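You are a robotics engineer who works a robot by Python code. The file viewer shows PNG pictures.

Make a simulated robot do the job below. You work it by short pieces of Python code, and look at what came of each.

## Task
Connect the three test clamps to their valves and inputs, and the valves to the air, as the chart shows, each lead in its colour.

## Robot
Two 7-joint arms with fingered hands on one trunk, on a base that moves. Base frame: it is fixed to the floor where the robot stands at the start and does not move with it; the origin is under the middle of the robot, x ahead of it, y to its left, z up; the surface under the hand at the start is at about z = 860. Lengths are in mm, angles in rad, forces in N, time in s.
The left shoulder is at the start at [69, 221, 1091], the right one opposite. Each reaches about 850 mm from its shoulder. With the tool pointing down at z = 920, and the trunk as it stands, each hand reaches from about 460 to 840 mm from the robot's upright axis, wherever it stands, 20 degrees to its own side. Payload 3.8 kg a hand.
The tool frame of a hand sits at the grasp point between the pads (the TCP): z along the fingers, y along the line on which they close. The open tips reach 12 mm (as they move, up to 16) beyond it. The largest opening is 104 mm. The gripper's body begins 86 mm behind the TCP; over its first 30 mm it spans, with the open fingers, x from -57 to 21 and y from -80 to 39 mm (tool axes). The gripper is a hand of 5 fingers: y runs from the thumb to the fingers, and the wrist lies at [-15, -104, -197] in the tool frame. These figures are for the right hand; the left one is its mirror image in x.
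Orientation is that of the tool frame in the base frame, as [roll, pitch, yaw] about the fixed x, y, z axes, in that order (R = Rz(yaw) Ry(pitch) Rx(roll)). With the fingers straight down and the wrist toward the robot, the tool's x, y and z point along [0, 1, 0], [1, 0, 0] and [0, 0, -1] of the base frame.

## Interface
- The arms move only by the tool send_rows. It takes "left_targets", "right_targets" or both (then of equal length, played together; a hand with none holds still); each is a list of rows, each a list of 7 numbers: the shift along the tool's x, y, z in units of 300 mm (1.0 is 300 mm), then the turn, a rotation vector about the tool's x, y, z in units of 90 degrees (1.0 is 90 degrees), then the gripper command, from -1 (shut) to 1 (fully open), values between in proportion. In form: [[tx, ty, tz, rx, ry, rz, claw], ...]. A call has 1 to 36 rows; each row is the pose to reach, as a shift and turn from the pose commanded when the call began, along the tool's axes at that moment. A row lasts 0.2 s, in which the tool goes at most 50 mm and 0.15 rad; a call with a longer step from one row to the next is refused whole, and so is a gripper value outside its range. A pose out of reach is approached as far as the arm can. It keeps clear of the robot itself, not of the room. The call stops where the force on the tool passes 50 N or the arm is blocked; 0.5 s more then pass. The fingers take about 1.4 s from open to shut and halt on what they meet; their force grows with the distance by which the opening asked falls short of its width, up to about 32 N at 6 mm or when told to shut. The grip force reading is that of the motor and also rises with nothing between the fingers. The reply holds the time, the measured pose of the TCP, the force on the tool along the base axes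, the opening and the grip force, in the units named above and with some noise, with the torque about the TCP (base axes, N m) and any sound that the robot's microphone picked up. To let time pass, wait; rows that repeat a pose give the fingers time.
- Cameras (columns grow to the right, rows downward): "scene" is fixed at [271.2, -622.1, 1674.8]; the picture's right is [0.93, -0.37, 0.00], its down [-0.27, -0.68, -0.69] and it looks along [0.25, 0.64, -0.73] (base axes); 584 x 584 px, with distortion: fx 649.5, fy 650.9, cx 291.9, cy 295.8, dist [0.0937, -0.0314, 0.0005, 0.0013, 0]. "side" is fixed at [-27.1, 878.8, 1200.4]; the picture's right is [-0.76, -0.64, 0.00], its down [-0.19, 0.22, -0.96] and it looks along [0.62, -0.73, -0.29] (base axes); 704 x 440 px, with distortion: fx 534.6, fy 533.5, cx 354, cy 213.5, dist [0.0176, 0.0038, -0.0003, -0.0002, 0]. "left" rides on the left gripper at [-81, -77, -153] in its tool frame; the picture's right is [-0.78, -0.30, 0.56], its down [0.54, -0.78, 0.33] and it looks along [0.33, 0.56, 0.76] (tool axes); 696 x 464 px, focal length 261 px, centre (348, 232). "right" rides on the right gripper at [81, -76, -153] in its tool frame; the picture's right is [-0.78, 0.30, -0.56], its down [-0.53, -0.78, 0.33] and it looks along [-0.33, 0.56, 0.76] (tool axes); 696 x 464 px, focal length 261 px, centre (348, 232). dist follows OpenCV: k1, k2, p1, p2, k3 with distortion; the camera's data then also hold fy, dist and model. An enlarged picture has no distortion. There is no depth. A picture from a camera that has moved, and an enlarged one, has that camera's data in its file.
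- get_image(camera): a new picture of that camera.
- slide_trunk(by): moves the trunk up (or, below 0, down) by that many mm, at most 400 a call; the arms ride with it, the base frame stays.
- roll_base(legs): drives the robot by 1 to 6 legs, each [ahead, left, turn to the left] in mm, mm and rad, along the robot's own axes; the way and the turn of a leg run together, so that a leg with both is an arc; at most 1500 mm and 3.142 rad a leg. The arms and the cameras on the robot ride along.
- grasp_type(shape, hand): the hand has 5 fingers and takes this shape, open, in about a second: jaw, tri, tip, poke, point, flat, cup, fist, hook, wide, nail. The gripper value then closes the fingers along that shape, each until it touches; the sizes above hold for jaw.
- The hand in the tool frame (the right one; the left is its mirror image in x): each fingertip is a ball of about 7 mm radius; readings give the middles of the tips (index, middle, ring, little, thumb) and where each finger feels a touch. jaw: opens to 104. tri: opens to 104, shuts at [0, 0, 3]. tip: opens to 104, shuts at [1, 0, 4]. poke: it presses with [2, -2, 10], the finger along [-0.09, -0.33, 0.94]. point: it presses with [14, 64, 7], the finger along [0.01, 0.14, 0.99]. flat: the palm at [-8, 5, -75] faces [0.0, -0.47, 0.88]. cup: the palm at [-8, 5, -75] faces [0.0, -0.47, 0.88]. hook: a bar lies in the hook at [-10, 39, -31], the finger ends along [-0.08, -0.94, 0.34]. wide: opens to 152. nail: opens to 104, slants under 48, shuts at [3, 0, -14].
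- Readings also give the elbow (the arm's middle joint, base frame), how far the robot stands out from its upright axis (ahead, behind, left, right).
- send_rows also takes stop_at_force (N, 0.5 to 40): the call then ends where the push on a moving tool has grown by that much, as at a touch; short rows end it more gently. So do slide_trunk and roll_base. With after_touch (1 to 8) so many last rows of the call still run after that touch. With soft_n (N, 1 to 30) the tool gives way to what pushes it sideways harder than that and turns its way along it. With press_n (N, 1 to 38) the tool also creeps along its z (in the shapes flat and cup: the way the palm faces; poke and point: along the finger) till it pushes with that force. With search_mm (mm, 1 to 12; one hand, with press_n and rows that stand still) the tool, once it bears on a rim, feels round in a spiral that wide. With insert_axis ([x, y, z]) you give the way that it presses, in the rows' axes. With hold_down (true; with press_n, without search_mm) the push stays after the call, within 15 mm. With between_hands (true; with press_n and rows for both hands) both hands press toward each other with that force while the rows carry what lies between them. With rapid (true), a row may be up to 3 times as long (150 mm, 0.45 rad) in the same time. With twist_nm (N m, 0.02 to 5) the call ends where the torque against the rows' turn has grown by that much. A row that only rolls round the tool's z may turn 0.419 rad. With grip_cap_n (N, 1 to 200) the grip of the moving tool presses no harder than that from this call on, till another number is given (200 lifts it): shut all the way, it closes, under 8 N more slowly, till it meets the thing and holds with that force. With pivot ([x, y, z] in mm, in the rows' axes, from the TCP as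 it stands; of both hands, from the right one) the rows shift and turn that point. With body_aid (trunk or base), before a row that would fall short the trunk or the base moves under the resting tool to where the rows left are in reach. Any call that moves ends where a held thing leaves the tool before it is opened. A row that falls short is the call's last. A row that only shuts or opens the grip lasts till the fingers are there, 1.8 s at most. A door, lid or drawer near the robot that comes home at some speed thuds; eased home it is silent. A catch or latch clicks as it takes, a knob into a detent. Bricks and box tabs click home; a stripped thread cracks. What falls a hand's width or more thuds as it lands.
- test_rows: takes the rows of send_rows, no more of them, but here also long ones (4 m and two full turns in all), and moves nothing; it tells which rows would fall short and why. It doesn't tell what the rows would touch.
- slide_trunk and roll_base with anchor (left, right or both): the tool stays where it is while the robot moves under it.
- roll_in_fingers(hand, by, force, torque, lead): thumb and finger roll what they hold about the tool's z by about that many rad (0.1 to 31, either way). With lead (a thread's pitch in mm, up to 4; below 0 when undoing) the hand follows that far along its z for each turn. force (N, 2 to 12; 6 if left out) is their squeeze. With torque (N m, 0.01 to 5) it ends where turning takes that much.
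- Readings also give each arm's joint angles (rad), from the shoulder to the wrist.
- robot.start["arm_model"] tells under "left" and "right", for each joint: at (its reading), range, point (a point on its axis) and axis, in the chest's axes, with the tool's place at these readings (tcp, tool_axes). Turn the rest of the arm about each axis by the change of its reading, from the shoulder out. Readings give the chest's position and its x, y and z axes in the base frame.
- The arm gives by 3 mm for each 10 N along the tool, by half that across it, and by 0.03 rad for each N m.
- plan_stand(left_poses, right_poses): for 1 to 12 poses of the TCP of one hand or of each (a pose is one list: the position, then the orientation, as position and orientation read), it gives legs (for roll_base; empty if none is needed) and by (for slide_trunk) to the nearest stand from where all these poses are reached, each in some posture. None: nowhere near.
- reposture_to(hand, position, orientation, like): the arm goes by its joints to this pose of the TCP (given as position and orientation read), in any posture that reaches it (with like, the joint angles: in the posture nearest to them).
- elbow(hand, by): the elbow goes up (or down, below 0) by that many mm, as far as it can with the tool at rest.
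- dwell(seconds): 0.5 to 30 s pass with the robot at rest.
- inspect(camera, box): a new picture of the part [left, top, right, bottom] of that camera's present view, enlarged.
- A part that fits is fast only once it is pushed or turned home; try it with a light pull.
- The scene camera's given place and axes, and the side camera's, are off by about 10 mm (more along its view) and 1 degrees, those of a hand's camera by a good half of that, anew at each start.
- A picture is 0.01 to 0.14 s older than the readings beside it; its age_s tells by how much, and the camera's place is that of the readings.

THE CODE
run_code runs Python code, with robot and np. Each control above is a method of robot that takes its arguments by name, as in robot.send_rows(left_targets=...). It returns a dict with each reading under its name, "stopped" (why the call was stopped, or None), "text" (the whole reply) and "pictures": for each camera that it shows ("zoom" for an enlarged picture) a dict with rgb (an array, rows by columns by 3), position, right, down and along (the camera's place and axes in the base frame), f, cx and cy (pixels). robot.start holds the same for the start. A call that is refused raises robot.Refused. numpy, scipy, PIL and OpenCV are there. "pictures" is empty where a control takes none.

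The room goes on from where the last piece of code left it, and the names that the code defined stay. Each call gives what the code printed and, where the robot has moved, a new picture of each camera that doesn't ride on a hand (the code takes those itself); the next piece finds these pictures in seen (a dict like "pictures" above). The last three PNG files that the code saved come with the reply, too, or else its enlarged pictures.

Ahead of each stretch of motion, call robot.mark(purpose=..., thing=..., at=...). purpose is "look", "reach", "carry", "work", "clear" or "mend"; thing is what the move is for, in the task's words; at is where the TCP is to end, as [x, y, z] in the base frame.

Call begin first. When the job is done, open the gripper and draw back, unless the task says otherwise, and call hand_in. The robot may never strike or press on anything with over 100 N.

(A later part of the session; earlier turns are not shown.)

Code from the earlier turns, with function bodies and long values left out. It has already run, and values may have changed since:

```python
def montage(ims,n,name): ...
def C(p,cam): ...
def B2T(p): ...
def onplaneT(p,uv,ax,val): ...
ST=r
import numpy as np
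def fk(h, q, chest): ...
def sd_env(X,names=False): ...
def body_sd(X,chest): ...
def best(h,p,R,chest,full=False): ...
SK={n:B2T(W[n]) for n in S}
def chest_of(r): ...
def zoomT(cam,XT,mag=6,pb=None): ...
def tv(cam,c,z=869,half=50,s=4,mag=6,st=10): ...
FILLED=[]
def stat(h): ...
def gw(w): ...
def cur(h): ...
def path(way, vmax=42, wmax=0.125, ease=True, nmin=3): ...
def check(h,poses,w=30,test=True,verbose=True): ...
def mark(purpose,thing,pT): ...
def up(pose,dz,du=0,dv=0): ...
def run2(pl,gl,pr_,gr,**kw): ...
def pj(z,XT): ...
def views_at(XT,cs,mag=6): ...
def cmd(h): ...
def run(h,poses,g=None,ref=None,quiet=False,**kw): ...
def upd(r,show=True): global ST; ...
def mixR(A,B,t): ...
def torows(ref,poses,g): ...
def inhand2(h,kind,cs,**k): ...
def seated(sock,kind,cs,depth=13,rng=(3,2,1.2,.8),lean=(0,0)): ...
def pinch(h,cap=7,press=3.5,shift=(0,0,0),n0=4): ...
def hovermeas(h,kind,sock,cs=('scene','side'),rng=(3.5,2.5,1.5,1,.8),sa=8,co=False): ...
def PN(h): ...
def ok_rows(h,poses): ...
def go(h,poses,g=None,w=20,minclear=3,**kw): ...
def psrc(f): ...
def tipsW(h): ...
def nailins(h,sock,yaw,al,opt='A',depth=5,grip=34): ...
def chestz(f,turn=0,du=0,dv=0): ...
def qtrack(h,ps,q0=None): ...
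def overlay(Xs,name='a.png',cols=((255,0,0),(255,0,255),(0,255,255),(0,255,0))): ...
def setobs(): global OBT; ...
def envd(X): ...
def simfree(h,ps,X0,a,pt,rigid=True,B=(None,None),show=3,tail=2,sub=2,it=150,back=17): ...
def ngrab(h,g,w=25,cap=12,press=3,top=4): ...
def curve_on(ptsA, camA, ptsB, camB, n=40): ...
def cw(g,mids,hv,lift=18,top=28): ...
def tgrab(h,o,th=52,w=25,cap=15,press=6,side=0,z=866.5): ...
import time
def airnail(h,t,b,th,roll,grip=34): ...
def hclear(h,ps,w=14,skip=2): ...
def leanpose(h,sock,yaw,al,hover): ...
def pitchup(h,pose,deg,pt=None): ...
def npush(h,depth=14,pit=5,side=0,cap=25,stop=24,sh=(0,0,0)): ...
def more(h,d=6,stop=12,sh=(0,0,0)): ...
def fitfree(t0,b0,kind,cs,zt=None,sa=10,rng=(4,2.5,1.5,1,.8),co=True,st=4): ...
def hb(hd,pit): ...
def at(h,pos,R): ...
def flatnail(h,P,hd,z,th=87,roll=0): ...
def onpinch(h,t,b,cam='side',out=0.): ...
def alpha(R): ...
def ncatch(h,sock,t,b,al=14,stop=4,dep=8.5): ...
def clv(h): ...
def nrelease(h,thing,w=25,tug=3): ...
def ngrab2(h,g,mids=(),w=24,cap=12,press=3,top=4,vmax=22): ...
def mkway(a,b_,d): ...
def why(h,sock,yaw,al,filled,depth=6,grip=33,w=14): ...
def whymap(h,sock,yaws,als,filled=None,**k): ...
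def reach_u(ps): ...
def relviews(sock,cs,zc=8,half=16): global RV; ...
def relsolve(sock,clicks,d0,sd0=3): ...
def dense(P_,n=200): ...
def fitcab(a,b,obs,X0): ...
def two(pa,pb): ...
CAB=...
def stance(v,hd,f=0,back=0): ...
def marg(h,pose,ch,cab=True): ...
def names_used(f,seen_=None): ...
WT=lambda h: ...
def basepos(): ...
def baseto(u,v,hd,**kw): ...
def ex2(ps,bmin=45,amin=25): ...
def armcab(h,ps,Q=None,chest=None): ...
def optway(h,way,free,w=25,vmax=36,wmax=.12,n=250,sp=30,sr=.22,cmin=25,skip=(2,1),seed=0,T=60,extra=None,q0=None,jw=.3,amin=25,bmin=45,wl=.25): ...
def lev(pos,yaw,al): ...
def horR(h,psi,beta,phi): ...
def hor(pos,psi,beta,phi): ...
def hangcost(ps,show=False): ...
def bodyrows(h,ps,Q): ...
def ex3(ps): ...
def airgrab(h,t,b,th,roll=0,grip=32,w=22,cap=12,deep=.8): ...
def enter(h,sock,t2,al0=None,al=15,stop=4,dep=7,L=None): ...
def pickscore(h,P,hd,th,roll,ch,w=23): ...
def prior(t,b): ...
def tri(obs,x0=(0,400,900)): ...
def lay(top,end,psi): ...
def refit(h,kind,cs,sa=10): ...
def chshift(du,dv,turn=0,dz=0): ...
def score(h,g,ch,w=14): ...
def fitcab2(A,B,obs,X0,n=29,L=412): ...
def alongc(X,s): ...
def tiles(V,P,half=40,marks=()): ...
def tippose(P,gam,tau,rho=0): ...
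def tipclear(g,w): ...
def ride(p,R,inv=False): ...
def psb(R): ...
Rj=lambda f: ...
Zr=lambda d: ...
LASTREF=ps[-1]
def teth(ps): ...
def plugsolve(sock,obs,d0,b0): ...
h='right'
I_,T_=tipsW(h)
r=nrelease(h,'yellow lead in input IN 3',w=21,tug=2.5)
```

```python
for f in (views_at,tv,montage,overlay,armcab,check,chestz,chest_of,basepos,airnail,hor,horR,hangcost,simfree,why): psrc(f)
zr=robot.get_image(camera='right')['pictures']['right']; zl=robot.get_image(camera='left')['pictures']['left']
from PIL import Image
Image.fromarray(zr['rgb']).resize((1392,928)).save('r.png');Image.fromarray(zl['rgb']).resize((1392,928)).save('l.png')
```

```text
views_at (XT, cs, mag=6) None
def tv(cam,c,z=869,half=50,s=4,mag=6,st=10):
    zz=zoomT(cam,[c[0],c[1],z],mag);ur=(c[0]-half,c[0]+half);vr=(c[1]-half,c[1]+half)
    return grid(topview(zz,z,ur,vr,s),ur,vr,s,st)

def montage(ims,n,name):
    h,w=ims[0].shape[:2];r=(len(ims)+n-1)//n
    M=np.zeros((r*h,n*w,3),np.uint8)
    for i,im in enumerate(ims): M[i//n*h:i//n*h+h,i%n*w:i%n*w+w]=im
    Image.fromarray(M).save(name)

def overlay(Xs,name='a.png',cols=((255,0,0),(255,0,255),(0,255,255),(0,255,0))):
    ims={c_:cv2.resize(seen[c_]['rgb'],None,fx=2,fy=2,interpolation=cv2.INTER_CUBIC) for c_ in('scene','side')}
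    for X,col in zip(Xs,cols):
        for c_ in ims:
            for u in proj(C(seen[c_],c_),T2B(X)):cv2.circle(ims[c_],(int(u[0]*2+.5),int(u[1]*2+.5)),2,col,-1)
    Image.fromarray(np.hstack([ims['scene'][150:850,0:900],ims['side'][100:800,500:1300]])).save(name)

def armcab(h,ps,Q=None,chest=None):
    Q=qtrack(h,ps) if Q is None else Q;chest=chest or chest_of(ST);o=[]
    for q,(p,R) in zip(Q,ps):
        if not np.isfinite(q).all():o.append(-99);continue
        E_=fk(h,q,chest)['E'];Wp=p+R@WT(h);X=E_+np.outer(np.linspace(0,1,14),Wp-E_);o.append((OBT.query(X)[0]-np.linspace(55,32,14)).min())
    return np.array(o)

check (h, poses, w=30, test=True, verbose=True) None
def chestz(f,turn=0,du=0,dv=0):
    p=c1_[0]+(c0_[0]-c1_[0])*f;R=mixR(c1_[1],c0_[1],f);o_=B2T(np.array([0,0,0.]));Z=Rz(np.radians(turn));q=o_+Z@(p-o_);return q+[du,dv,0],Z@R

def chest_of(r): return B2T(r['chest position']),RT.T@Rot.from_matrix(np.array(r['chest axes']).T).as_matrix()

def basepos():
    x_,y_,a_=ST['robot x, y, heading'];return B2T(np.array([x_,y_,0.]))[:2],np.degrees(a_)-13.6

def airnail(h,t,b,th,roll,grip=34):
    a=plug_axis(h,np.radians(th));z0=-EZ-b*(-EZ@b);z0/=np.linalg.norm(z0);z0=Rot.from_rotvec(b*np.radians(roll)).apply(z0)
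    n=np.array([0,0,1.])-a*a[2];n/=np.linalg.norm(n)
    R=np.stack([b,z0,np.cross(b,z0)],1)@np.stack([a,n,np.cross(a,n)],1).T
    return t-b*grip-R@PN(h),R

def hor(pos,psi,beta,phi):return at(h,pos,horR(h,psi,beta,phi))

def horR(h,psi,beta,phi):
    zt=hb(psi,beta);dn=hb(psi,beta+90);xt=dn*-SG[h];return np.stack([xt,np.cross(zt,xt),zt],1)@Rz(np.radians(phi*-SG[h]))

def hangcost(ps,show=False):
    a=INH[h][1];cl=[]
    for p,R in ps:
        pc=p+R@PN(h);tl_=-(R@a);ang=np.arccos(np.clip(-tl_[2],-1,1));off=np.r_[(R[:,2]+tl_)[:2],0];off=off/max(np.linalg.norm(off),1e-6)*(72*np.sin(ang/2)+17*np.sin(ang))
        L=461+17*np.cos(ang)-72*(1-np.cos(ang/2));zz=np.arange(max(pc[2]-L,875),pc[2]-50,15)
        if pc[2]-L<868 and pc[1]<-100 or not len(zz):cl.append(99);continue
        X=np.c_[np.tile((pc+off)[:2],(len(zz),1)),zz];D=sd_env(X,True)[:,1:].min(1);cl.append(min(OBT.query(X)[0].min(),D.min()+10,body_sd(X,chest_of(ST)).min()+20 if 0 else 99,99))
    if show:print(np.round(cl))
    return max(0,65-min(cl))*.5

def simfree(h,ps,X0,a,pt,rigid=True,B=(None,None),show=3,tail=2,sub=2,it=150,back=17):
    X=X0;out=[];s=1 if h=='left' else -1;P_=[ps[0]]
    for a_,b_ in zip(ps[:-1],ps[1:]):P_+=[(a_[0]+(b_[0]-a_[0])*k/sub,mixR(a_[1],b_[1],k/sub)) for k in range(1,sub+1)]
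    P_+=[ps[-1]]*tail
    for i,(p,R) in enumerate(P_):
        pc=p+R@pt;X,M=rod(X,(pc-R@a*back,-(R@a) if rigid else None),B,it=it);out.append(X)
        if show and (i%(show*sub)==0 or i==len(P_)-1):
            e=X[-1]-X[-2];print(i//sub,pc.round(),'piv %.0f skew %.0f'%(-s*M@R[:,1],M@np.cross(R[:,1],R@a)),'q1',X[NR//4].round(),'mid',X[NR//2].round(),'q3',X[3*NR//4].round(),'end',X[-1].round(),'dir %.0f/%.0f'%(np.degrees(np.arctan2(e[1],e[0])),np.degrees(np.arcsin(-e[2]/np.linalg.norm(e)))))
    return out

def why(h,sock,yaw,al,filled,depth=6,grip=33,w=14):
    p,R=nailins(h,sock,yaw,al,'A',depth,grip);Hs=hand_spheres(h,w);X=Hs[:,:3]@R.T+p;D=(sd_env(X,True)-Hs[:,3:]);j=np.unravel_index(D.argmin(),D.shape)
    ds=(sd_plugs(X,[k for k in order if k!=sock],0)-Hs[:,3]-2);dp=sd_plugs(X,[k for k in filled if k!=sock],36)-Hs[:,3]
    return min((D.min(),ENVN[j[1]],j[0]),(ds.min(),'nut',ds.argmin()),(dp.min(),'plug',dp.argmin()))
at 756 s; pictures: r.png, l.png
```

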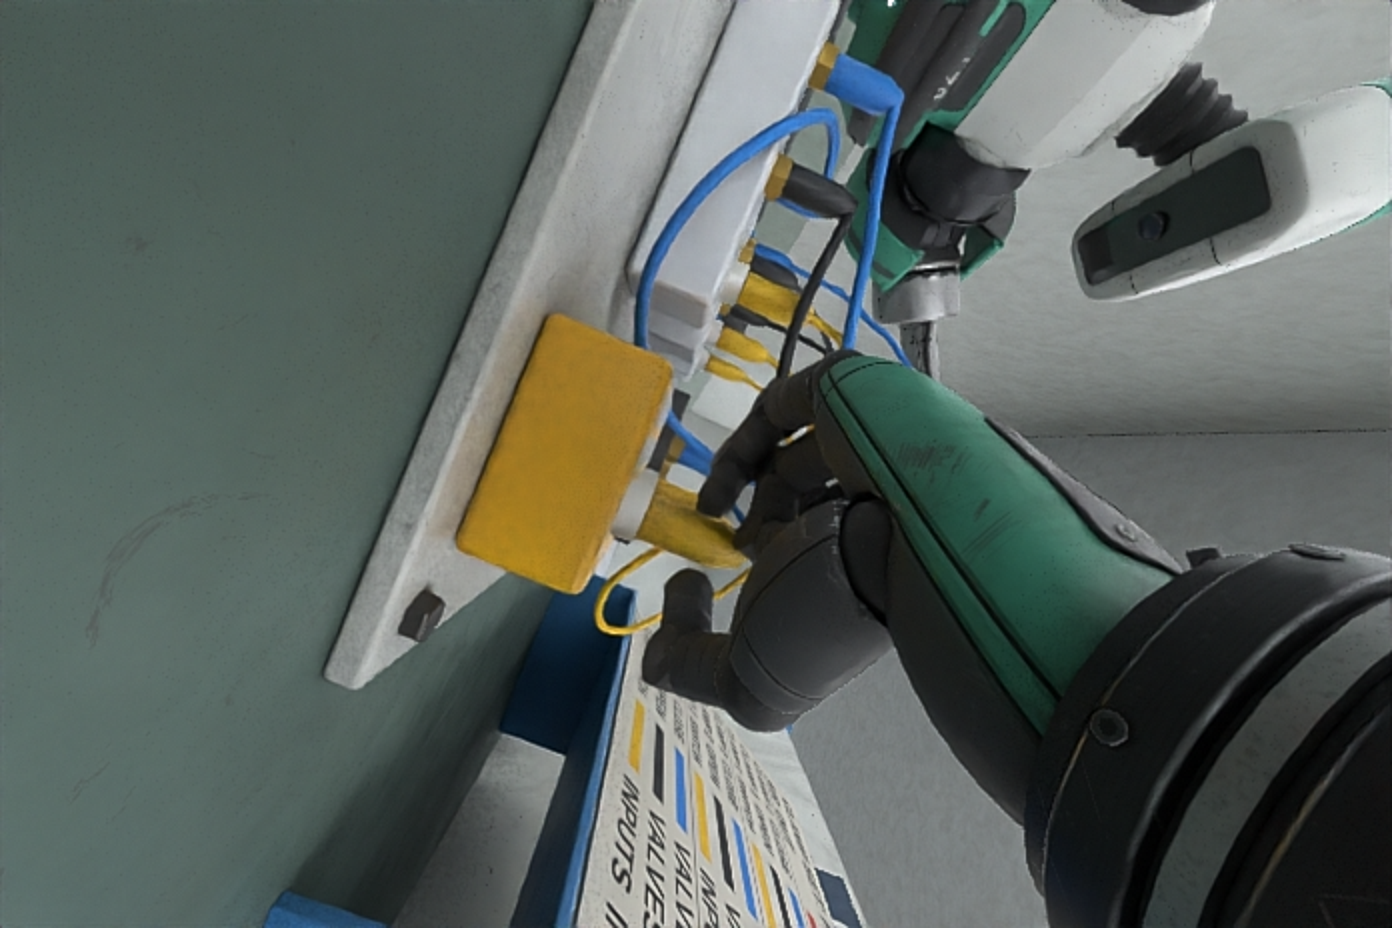

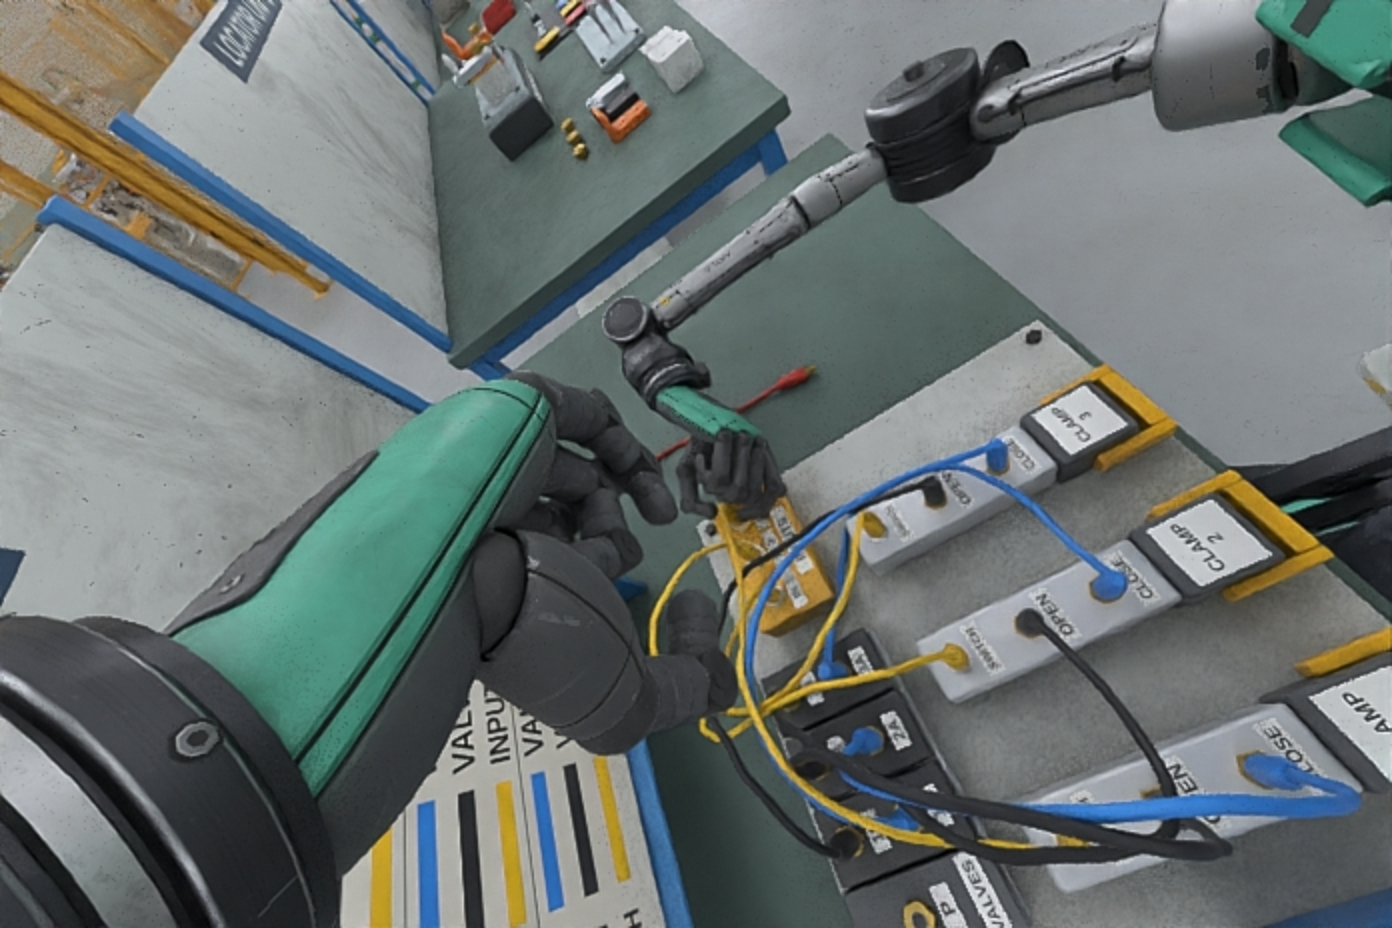

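```python
zs=robot.inspect(camera='scene',box=[150,170,380,400])['pictures']['zoom']; zd=robot.inspect(camera='side',box=[340,90,580,290])['pictures']['zoom']
print(zs['rgb'].shape,zd['rgb'].shape)
Image.fromarray(zs['rgb']).save('a.png');Image.fromarray(zd['rgb']).save('b.png')
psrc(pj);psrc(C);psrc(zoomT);print(len(CAB))
```

```text
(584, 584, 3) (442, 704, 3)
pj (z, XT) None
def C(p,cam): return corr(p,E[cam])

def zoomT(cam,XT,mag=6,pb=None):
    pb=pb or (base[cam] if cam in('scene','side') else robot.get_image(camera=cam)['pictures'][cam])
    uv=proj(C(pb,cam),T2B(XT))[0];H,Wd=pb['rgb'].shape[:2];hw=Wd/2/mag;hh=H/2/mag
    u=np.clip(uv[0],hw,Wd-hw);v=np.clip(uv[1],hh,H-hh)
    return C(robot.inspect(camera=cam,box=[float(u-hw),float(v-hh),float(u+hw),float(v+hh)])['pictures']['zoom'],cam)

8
at 756 s; pictures: a.png, b.png
```

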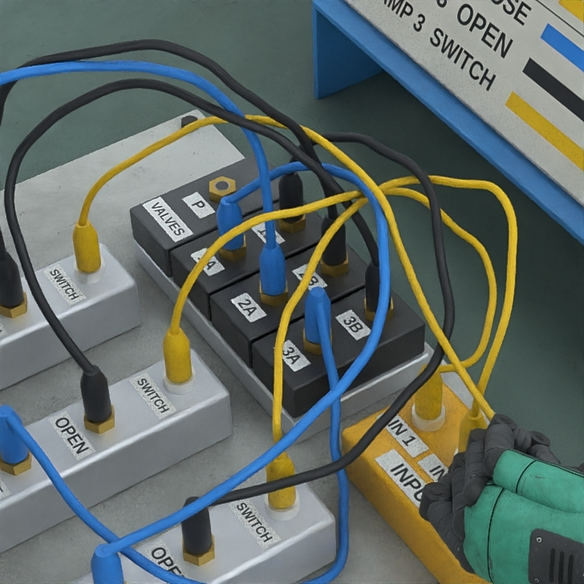

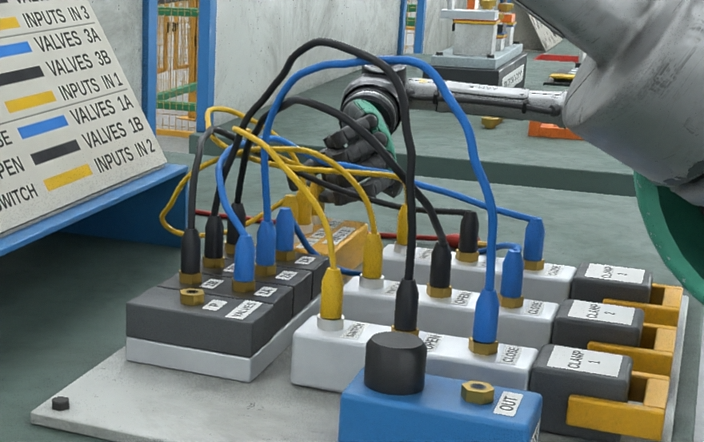

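```python
obs=[(C(zs,'scene'),[(84,228),(92,198),(110,172),(150,148),(190,127),(220,120),(260,120),(300,133),(335,150),(370,180),(388,215),(400,260),(420,310),(450,355),(490,410)],1),
(C(zd,'side'),[(333,268),(328,225),(310,195),(285,165),(255,140),(235,130)],1),
(C(zl,'left'),[(1060,840),(1000,843),(930,843),(860,825),(800,785),(760,725),(742,660),(745,600),(730,540),(720,510)],2)]
X0=np.array([SK['C1S']+[0,0,36],SK['C1S']+[20,-5,80],[110,60,1030],[150,0,1045],[165,-100,1020],SK['IN3']+[0,0,36]])
Xy=fitcab('C1S','IN3',obs,X0);CAB.append(Xy);setobs()
overlay([dense(c_,40) for c_ in CAB],'a.png',[(255,0,0),(255,0,255),(0,255,255),(0,255,0),(255,128,0),(255,255,255),(0,0,255),(128,255,128),(255,0,128)])
print({k:v.round(1).tolist() for k,v in SK.items()})
for h_ in('left','right'):
    print(h_);whymap(h_,'OUT',range(-180,180,20),(12,17,22,30))
print('left');whymap('left','P',range(-140,20,10),(12,17,22,30))
```

```text
C1S IN3 rms 0.5 [[53, 82, 1001], [93, 63, 1028], [133, 30, 1038], [156, -16, 1031], [155, -66, 1013], [145, -110, 987], [147, -158, 964]]
{'OUT': [-91.7, 196.7, 924.6], 'C1C': [-77.3, 96.7, 920.5], 'C1O': [-22.3, 96.9, 920.5], 'C1S': [32.5, 97.2, 920.6], 'C2C': [-77.0, -18.2, 920.5], 'C2O': [-22.1, -17.9, 920.5], 'C2S': [33.0, -17.8, 920.5], 'C3C': [-76.6, -133.0, 920.5], 'C3O': [-21.7, -132.5, 920.5], 'C3S': [33.3, -132.8, 920.6], 'P': [139.5, 107.5, 926.5], '1A': [116.7, 57.4, 926.5], '1B': [162.7, 57.8, 926.5], '2A': [116.8, 7.5, 926.5], '2B': [162.8, 7.6, 926.5], '3A': [116.8, -42.5, 926.4], '3B': [163.0, -42.3, 926.5], 'IN1': [141.2, -125.4, 918.6], 'IN2': [141.3, -167.3, 918.6], 'IN3': [141.4, -209.3, 918.6]}
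left
OUT -180  -10 valves#48 |  -14 valves#48 |   -8 valves#48 |   15 valves#48
OUT -160    0 knob  #13 |    4 knob  #12 |    7 knob  #11 |   10 knob  #11
OUT -140    0 knob  #13 |    3 knob  #11 |    5 knob  #11 |    6 knob  #10
OUT -120   -2 knob  #10 |   -1 knob  #10 |   -1 knob  #10 |   -1 knob  #10
OUT -100   -2 knob  #10 |   -2 knob  #10 |   -2 knob  #10 |   -2 knob  #10
OUT -80   -2 knob  #10 |   -2 knob  #10 |   -2 knob  #10 |   -2 knob  #10
OUT -60    1 knob  #10 |    1 knob  #10 |    1 knob  #10 |    2 knob  #10
OUT -40   13 knob  #10 |   13 knob  #10 |   13 knob  #10 |   13 knob  #10
OUT -20   21 table #48 |   23 knob  #9  |   23 knob  #9  |   24 knob  #9 
OUT 0   28 air   #2  |   28 air   #2  |   28 air   #2  |   28 air   #0 
OUT 20   22 knob  #3  |   22 knob  #3  |   22 knob  #3  |   22 knob  #3 
OUT 40   11 knob  #3  |   11 knob  #3  |   11 knob  #3  |   11 knob  #3 
OUT 60    1 knob  #3  |    1 knob  #3  |    2 knob  #3  |    2 knob  #3 
OUT 80   -7 hd0   #48 |   -3 hd0   #48 |   -1 knob  #3  |   -1 knob  #3 
OUT 100  -11 hd1   #48 |  -14 hd1   #48 |   -6 hd1   #48 |   -1 knob  #3 
OUT 120   -6 cl1   #48 |   -9 cl1   #48 |   -0 cl1   #48 |   -0 plug  #48
OUT 140    0 plug  #45 |    3 knob  #4  |    5 knob  #4  |    8 knob  #4 
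OUT 160   -8 cl0   #48 |   -6 cl0   #48 |    3 cl0   #48 |    9 plug  #48
right
OUT -180    3 knob  #42 |    8 knob  #13 |   12 knob  #13 |   18 knob  #12
OUT -160    3 knob  #42 |    7 knob  #6  |   10 knob  #6  |   13 knob  #4 
OUT -140    1 knob  #4  |    3 knob  #4  |    5 knob  #4  |    7 knob  #4 
OUT -120    0 knob  #3  |    0 knob  #3  |    0 knob  #3  |    0 knob  #3 
OUT -100   -2 knob  #3  |   -2 knob  #3  |   -2 knob  #3  |   -1 knob  #3 
OUT -80   -2 knob  #3  |   -2 knob  #3  |   -1 knob  #3  |   -1 knob  #3 
OUT -60    2 knob  #3  |    2 knob  #3  |    2 knob  #3  |    2 knob  #3 
OUT -40   12 knob  #3  |   12 knob  #3  |   12 knob  #3  |   12 knob  #3 
OUT -20   23 knob  #2  |   24 knob  #2  |   24 knob  #2  |   24 knob  #2 
OUT 0   28 air   #9  |   28 air   #9  |   28 air   #9  |   28 air   #0 
OUT 20   -2 hd0   #48 |    2 hd0   #48 |    8 hd0   #48 |   23 knob  #9 
OUT 40   -4 hd1   #48 |   -7 hd1   #48 |   -2 hd1   #48 |   11 knob  #10
OUT 60   -8 hd1   #48 |  -10 hd1   #48 |   -4 hd1   #48 |    1 knob  #10
OUT 80   -2 knob  #10 |   -2 knob  #10 |   -2 knob  #10 |   -2 knob  #10
OUT 100   -5 plug  #45 |   -2 knob  #10 |   -2 knob  #10 |   -2 knob  #10
OUT 120  -15 cl0   #48 |  -13 cl0   #48 |   -1 knob  #10 |   -1 knob  #10
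OUT 140    0 knob  #13 |    1 valves#48 |    2 valves#48 |    8 knob  #10
OUT 160    0 knob  #13 |    4 knob  #12 |    8 knob  #12 |   12 knob  #11
left
P -140  -44 chart #47 |  -45 chart #47 |  -33 chart #47 |  -21 stand #48
P -130  -49 chart #47 |  -38 chart #47 |  -27 chart #47 |  -21 stand #48
P -120  -36 chart #47 |  -26 chart #47 |  -17 legL  #48 |  -21 stand #48
P -110  -12 chart #47 |   -7 chart #47 |   -5 legL  #48 |   -4 stand #48
P -100   19 stand #47 |   24 chart #47 |   27 valves#10 |   27 valves#3 
P -90   23 table #48 |   27 valves#10 |   27 valves#10 |   27 valves#3 
P -80   23 table #48 |   27 valves#10 |   27 valves#10 |   27 valves#3 
P -70   23 table #48 |   26 plug  #3  |   26 plug  #3  |   26 plug  #3 
P -60   20 plug  #3  |   20 plug  #3  |   20 plug  #3  |   20 plug  #3 
P -50   14 plug  #3  |   14 plug  #3  |   14 plug  #3  |   14 plug  #3 
P -40    9 plug  #3  |    9 plug  #3  |    9 plug  #3  |    9 plug  #3 
P -30    5 plug  #3  |    5 plug  #3  |    5 plug  #3  |    5 plug  #3 
P -20    4 plug  #4  |    4 plug  #4  |    4 plug  #4  |    4 plug  #4 
P -10  -15 air   #48 |  -19 air   #48 |  -11 knob  #48 |   -7 knob  #48
P 0  -32 air   #48 |  -27 knob  #48 |  -29 knob  #48 |  -10 knob  #48
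P 10   -9 air   #48 |   -8 air   #48 |   -4 plug  #4  |   -2 plug  #4
at 756 s; pictures: a.png
```

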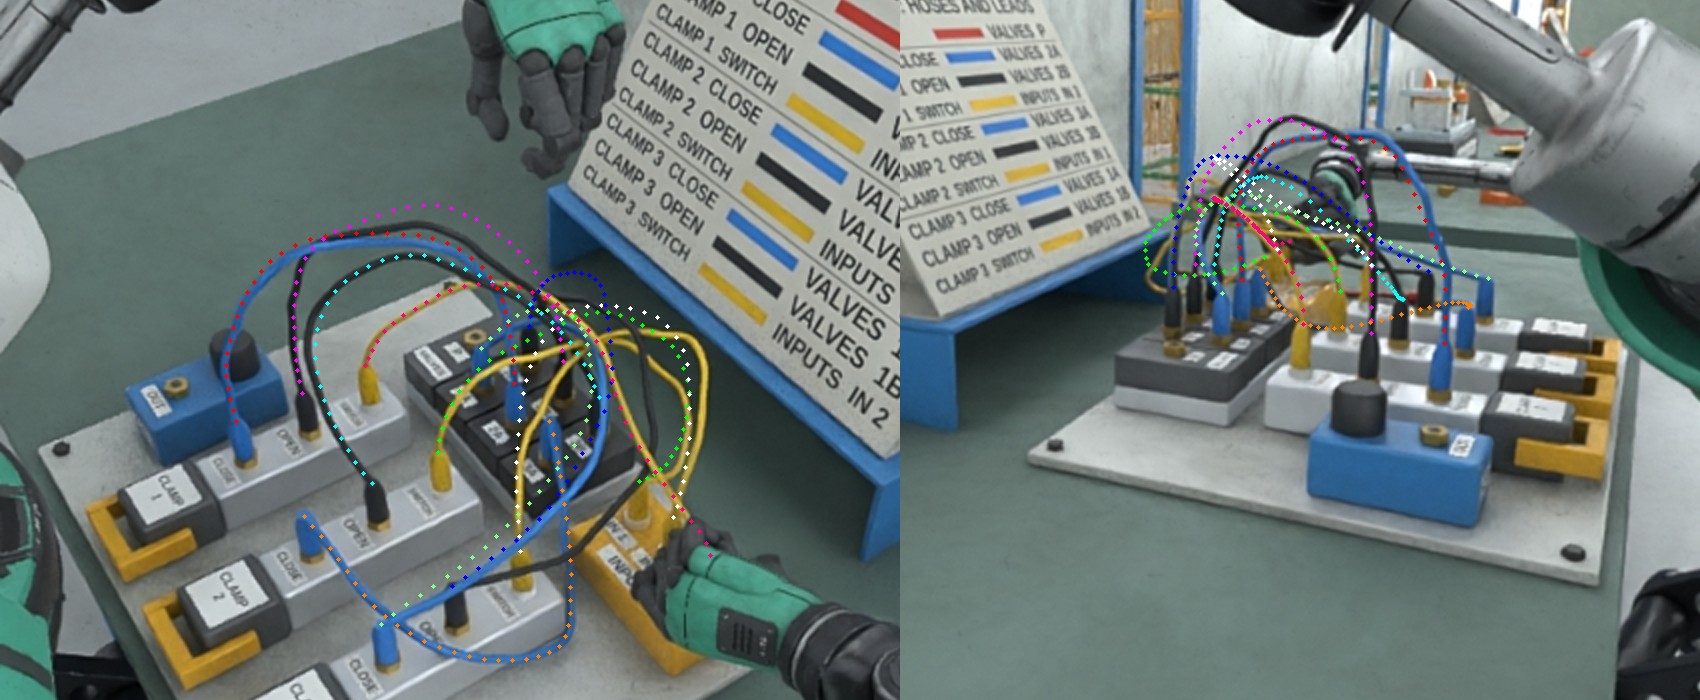

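```python
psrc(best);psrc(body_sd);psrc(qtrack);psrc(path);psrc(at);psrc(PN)
t0=time.time()
def sc2(h_,g,ch):
    q,s=best(h_,*g,ch,True);o=[]
    for i in np.flatnonzero((s>.02)&(q[:,5]>0))[::2]:
        F=fk(h_,q[i],ch);E_=F['E'];Wp=g[0]+g[1]@WT(h_);X=E_+np.outer(np.linspace(.15,1,10),Wp-E_)
        bd=(body_sd(X,ch)-np.linspace(50,35,10)).min();ac=armcab(h_,[g],q[i:i+1],ch)[0];tb=(sd_env(np.r_[[E_],X])-55).min();o.append((min(s[i]*150,bd,ac+10,tb),s[i],bd,ac,tb,q[i]))
    return max(o,key=lambda x:x[0]) if o else (-99,0,0,0,0,None)
res=[]
for hd in(-30,-15,0,15):
  for v in(150,250,350):
    for back in(0,100,200):
      for f in(0,1):
        ch,u=stance(v,hd,f,back)
        a=max([(sc2('right',nailins('right','OUT',y,17),ch)[0],y) for y in(-25,-10,5)]);b=max([(sc2('left',nailins('left','P',y,17),ch)[0],y) for y in(-90,-70,-50)])
        res.append((min(a[0],b[0]),hd,v,back,f,round(u),round(a[0]),a[1],round(b[0]),b[1]))
        if time.time()-t0>100:break
for x in sorted(res,reverse=True)[:25]:print(np.round(x))
print(time.time()-t0,len(res))
```

```text
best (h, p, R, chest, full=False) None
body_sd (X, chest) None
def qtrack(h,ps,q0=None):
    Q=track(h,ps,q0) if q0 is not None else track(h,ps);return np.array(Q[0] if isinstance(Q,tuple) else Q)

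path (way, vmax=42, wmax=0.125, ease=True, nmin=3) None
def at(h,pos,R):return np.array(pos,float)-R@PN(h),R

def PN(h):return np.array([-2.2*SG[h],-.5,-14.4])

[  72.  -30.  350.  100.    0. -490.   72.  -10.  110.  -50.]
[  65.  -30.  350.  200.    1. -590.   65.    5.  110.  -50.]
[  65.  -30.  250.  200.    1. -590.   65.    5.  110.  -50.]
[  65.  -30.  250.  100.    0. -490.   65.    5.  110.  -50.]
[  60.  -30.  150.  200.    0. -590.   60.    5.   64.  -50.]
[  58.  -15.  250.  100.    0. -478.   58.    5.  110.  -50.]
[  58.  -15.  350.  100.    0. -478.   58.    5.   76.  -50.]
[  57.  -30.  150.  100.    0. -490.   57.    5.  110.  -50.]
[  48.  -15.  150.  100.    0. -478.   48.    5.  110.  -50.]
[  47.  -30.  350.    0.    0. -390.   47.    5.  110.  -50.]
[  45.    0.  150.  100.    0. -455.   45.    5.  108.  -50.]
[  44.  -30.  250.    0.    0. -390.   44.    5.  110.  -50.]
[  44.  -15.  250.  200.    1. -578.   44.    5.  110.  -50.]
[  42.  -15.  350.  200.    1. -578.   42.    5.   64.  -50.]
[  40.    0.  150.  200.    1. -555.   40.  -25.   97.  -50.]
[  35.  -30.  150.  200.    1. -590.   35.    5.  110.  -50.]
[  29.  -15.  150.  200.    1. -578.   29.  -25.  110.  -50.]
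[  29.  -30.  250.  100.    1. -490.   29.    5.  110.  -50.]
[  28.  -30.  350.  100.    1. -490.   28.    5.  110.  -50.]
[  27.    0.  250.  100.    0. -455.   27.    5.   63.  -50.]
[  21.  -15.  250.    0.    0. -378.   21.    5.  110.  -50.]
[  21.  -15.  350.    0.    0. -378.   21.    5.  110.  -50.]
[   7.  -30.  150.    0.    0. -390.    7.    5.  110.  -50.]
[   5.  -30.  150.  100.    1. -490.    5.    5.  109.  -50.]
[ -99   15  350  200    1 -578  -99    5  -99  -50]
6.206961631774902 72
at 756 s; pictures: none, as the robot has not moved
```

```python
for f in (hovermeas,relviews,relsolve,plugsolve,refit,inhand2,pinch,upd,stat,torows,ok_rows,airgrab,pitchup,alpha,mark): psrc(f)
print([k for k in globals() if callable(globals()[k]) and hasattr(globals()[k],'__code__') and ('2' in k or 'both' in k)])
print(B2T(np.array(seen['side']['position'])),B2T(np.array(seen['scene']['position'])))
for th in(65,72,80):print(th,pickscore('right',(61,-358),175,th,-1.5,chest_of(ST)))
```

```text
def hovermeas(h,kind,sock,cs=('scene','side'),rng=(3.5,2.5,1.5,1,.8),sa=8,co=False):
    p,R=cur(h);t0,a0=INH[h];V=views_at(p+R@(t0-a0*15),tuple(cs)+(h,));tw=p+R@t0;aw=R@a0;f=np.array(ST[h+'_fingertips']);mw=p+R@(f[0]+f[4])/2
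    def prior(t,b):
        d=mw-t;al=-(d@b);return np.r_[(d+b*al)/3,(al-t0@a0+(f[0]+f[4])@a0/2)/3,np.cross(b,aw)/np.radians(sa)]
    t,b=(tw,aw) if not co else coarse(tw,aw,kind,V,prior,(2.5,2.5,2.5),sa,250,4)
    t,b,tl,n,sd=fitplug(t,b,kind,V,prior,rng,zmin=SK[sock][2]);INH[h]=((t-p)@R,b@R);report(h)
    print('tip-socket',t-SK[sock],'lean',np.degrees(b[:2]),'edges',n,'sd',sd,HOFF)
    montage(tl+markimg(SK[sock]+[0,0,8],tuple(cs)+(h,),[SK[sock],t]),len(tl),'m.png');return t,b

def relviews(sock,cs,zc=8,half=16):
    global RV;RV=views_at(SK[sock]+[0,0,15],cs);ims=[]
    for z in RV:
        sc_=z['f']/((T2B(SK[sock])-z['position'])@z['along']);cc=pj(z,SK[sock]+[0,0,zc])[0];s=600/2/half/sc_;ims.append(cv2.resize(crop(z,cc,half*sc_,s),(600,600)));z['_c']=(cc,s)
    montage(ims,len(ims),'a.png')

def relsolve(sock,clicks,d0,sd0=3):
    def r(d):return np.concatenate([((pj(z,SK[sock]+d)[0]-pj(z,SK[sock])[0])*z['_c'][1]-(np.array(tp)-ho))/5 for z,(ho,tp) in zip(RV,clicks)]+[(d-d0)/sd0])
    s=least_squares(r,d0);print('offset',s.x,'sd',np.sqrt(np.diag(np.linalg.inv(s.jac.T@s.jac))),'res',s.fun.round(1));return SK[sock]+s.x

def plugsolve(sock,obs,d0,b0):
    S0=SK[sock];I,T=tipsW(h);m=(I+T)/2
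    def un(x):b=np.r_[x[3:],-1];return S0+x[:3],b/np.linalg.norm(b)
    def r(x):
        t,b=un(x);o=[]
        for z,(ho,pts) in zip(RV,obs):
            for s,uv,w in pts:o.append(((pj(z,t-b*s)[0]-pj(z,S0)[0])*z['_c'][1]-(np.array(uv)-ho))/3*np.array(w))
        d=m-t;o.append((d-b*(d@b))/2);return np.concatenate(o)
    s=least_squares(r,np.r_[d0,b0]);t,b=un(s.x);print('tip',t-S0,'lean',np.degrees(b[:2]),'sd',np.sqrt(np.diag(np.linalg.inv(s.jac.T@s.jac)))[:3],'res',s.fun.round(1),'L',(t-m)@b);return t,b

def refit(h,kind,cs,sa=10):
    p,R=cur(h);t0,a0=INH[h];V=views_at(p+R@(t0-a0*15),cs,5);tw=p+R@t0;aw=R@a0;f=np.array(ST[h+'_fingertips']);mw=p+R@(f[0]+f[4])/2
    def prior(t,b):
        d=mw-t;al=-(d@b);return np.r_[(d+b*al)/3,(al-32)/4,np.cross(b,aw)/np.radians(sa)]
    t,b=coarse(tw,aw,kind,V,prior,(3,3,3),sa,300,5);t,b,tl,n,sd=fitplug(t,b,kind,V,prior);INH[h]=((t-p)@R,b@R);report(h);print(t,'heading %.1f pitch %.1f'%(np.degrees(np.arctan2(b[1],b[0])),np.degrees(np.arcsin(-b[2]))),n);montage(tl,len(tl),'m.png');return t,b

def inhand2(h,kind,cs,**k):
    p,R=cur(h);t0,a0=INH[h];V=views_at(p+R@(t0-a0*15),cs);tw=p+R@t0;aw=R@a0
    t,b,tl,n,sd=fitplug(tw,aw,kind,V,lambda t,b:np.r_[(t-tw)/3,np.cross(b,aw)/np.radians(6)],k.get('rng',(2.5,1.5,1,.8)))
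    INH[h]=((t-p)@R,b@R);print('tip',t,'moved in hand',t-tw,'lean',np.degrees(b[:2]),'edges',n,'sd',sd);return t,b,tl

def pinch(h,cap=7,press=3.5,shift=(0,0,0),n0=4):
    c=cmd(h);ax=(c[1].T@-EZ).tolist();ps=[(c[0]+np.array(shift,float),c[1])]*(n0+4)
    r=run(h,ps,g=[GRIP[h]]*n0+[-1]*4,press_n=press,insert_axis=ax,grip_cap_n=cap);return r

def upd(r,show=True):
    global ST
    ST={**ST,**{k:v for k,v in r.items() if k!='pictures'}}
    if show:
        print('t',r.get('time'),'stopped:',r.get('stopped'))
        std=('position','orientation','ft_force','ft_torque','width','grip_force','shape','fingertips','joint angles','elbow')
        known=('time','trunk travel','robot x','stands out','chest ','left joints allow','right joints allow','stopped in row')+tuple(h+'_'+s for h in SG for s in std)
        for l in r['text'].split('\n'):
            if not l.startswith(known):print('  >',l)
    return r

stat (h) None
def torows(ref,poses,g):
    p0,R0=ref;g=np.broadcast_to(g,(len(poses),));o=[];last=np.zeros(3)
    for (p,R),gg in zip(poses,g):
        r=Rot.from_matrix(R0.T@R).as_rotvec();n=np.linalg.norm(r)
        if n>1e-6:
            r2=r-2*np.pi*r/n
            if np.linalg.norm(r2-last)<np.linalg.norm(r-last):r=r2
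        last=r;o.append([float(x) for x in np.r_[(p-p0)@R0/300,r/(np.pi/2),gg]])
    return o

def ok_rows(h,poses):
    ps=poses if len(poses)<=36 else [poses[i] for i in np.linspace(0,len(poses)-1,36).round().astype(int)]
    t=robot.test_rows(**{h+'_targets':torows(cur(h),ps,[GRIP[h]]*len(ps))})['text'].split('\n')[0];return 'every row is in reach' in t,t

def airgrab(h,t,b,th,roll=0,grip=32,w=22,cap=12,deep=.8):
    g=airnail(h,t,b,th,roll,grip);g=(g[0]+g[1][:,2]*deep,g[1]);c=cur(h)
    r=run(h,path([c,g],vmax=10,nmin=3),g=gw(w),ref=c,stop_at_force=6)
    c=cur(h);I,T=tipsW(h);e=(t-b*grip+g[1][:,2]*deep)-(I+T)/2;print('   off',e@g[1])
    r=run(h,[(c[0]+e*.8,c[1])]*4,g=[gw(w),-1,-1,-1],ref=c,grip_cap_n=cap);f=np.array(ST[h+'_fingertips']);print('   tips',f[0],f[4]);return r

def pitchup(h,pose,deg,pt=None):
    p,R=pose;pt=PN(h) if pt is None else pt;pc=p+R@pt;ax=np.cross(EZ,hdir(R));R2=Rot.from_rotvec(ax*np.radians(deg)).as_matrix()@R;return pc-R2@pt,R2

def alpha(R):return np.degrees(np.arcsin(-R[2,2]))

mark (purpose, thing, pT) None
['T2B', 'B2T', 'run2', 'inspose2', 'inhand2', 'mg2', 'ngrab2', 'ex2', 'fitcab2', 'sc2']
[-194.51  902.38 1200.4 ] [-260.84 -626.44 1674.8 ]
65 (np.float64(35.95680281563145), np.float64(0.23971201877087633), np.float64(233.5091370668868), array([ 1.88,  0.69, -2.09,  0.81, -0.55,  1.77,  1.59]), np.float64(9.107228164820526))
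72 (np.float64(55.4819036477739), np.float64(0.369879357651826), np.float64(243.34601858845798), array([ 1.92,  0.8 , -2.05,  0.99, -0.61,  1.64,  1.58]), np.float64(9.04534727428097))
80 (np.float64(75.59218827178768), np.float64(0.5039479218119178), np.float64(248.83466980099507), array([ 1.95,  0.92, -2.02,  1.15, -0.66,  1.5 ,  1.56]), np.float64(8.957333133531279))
at 756 s; pictures: none, as the robot has not moved
```

```python
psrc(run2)
h='right'
zz=zoomT('left',[45,-357,868],6);Image.fromarray(zz['rgb']).save('a.png')
tR,bR=fitfree(np.array([27,-357,867.8]),hb(175,0),'red',('left',),860.3)
Image.fromarray(tv('scene',(380,-350),868,130,3,2.5,20)).save('b.png')
```

```text
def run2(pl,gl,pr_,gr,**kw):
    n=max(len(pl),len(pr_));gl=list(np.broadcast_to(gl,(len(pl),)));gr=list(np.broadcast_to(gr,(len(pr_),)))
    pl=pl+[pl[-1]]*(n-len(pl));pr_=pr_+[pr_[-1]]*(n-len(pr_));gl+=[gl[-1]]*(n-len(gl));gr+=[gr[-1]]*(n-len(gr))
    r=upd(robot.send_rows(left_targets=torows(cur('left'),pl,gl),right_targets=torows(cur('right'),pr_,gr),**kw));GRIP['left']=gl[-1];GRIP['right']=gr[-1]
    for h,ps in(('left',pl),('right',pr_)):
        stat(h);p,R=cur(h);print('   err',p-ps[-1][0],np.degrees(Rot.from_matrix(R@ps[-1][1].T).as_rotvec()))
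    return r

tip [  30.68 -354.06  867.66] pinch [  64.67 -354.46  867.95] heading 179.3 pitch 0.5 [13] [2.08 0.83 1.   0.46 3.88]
at 756 s; pictures: a.png, m.png, b.png
```

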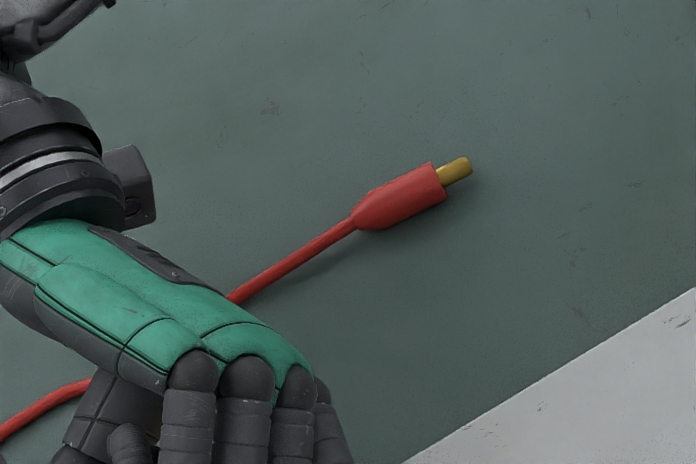

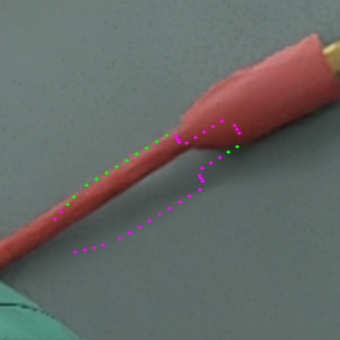

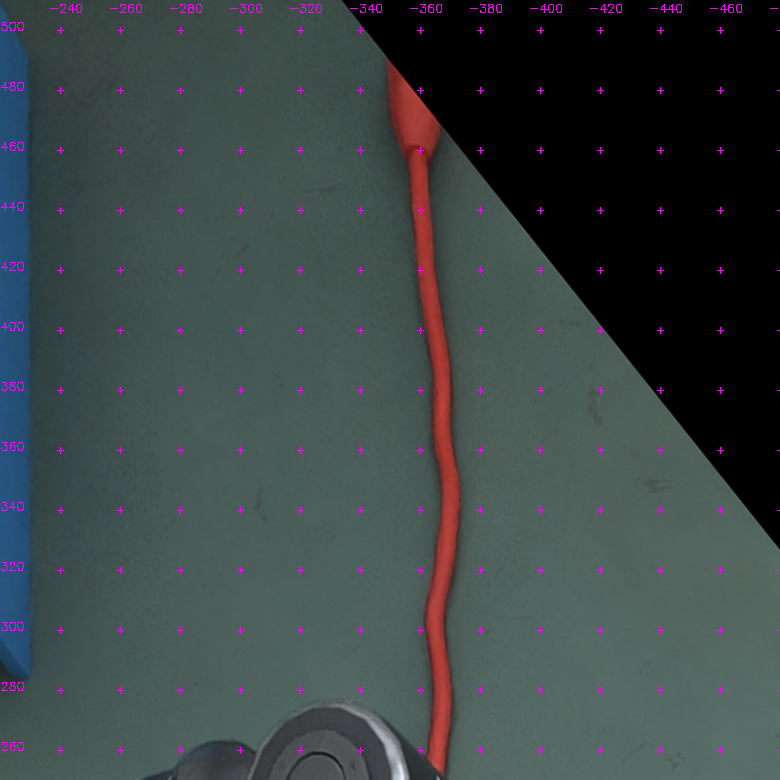

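```python
t_=onplaneT(zz,[469,164],2,867.8);e_=onplaneT(zz,[356,218],2,867.8);t_=np.ravel(t_);e_=np.ravel(e_);print(t_,e_,np.linalg.norm(t_-e_))
tR,bR=fitfree(t_,t_-e_,'red',('left',),860.3)
# transit from IN3 to above the red plug
h='right';hdR=np.degrees(np.arctan2(bR[1],bR[0]));gR=flatnail(h,tR-bR*32,hdR,868.3,72,-1.5)
c=cur(h);b1=(c[0]-c[1][:,2]*35+[0,0,6],c[1]);b2=(c[0]-c[1][:,2]*80+[0,0,45],mixR(c[1],gR[1],.2));b3=(gR[0]+[10,10,95],mixR(c[1],gR[1],.8))
psR=optway(h,[c,b1,b2,b3,up(gR,45)],[2,3],w=23,vmax=30,wmax=.12,T=25,cmin=20,skip=(4,1))
print(hclear(h,psR,23).round());print(np.array([p+R@PN(h) for p,R in psR]).round()[::2].tolist());print(check(h,psR,23))
```

```text
[  -7.85 -353.33  867.8 ] [  39.45 -360.97  867.8 ] 47.913214665288685
tip [  -7.79 -352.95  868.5 ] pinch [  25.83 -357.96  867.98] heading 171.5 pitch -0.9 [45] [0.34 0.79 1.07 0.24 1.74]
opt: 125 tries J 4.8 rows 19 jm 0.30 clear 48 jump 0.15 armcab 183 body 248 qend [1.8, 1.04, -1.63, 1.26, -0.84, 1.7, 1.84] [[-0.2, 0.1, -0.2, 0.1, 0.6, 0.0], [0.0, 0.2, -0.4, 0.3, 0.0, 0.0]] (True, 'every row is in reach')
[  2.  19.  37.  54.  68.  81.  91.  98. 103. 104. 104.  97.  88.  79.  71.  63.  55.  48.  46.]
[[138.0, -216.0, 943.0], [115.0, -245.0, 970.0], [101.0, -258.0, 1001.0], [86.0, -273.0, 1010.0], [69.0, -292.0, 1002.0], [51.0, -313.0, 986.0], [37.0, -332.0, 966.0], [29.0, -346.0, 946.0], [25.0, -355.0, 924.0], [24.0, -358.0, 913.0]]
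19 rows; min: hand 25@0, plugs -1@0, arm 76@0, other 209@5, body 248@0, joint% 30@18 inputs  jump 0.15 qend [1.8, 1.04, -1.63, 1.26, -0.84, 1.7, 1.84]
   test: every row is in reach
[[ 24.51  -0.79  75.97 241.58 248.08  42.26   9.  ]
 [ 35.76  18.45  81.04 240.95 255.09  39.35   9.  ]
 [ 53.43  34.9   89.95 231.8  261.43  38.4    9.  ]
 [ 71.82  50.37 100.06 220.55 265.68  37.78   9.  ]
 [ 87.9   64.53 109.34 211.75 268.49  36.83   9.  ]
 [ 98.16  76.58 116.   209.07 270.45  35.44   9.  ]
 [ 99.    86.6  119.86 212.65 273.42  35.17   0.  ]
 [ 99.    94.71 122.69 218.75 276.59  34.85   0.  ]
 [ 99.   102.85 124.54 226.3  279.39  33.98   0.  ]
 [ 99.   110.42 131.21 235.98 283.15  33.96   0.  ]
 [ 99.   111.24 137.15 247.24 286.2   33.71   0.  ]
 [ 96.91 112.66 142.26 259.51 288.44  33.31   0.  ]
 [ 87.7  114.73 146.44 272.21 289.77  32.82   0.  ]
 [ 78.95 117.19 149.68 284.77 290.08  32.27   0.  ]
 [ 71.26 119.45 152.31 296.29 289.38  31.75   0.  ]
 [ 63.28 122.31 154.1  307.07 286.81  31.35   0.  ]
 [ 54.5  125.47 154.5  315.53 283.49  30.81   0.  ]
 [ 48.24 125.58 155.82 321.75 280.42  30.79   0.  ]
 [ 46.05 125.2  154.29 323.93 279.66  30.28   0.  ]]
at 756 s; pictures: scene, side, m.png
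```

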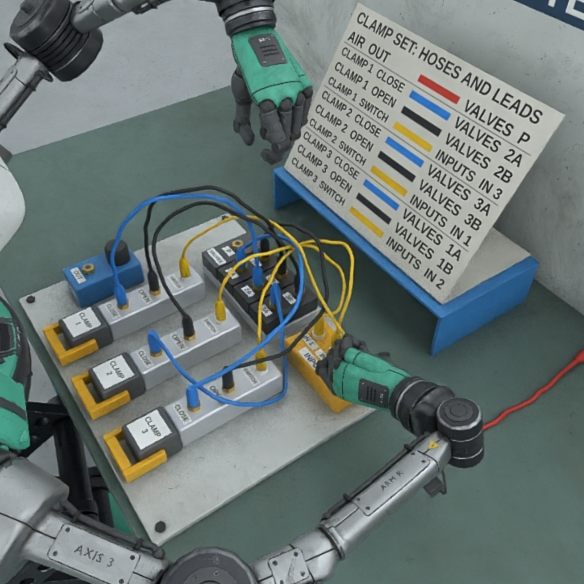

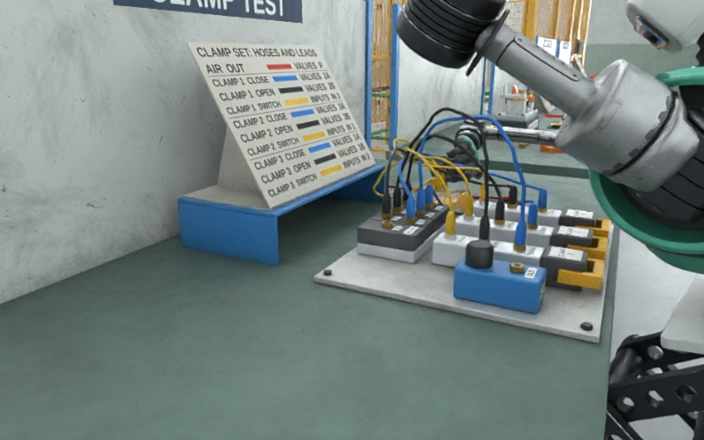

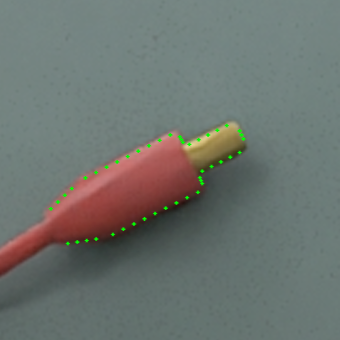

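```python
mark('reach','red lead, near plug',psR[-1][0])
r=go('right',psR,gw(23),w=23,ref=cur('right'),minclear=-3)
tR,bR=fitfree(tR,bR,'red',('left','right','scene'),860.3)
_,_,tl=seated('IN3','yellow',('scene','left'));montage(tl,len(tl),'a.png')
```

```text
19 rows; min: hand 25@0, plugs -1@0, arm 76@0, other 209@5, body 248@0, joint% 30@18 inputs  jump 0.15 qend [1.8, 1.04, -1.63, 1.26, -0.84, 1.7, 1.84]
t 759.8 stopped: None
right pinch [  20.15 -354.9   896.48] w 24.4 gf 0.1 F [-0.07  0.12 -0.4 ] q [1.66, 1.04, -1.42, 1.27, -0.93, 1.74, 1.88] m 0.26 elbow [-246.51 -438.37 1077.9 ] armclear 139
   err [-0.36  1.31  1.16] [-0.47 -0.23  0.04]
tip [  -6.49 -354.45  869.  ] pinch [  27.19 -359.07  868.13] heading 172.2 pitch -1.5 [29, 31, 35] [0.22 0.21 0.53 0.33 0.31]
IN3 depth 14.2 lean [-2.64  6.76] edges [14, 14] sd [0.44 0.46 0.91 0.47 0.49]
at 760 s; pictures: scene, side, m.png, a.png
```

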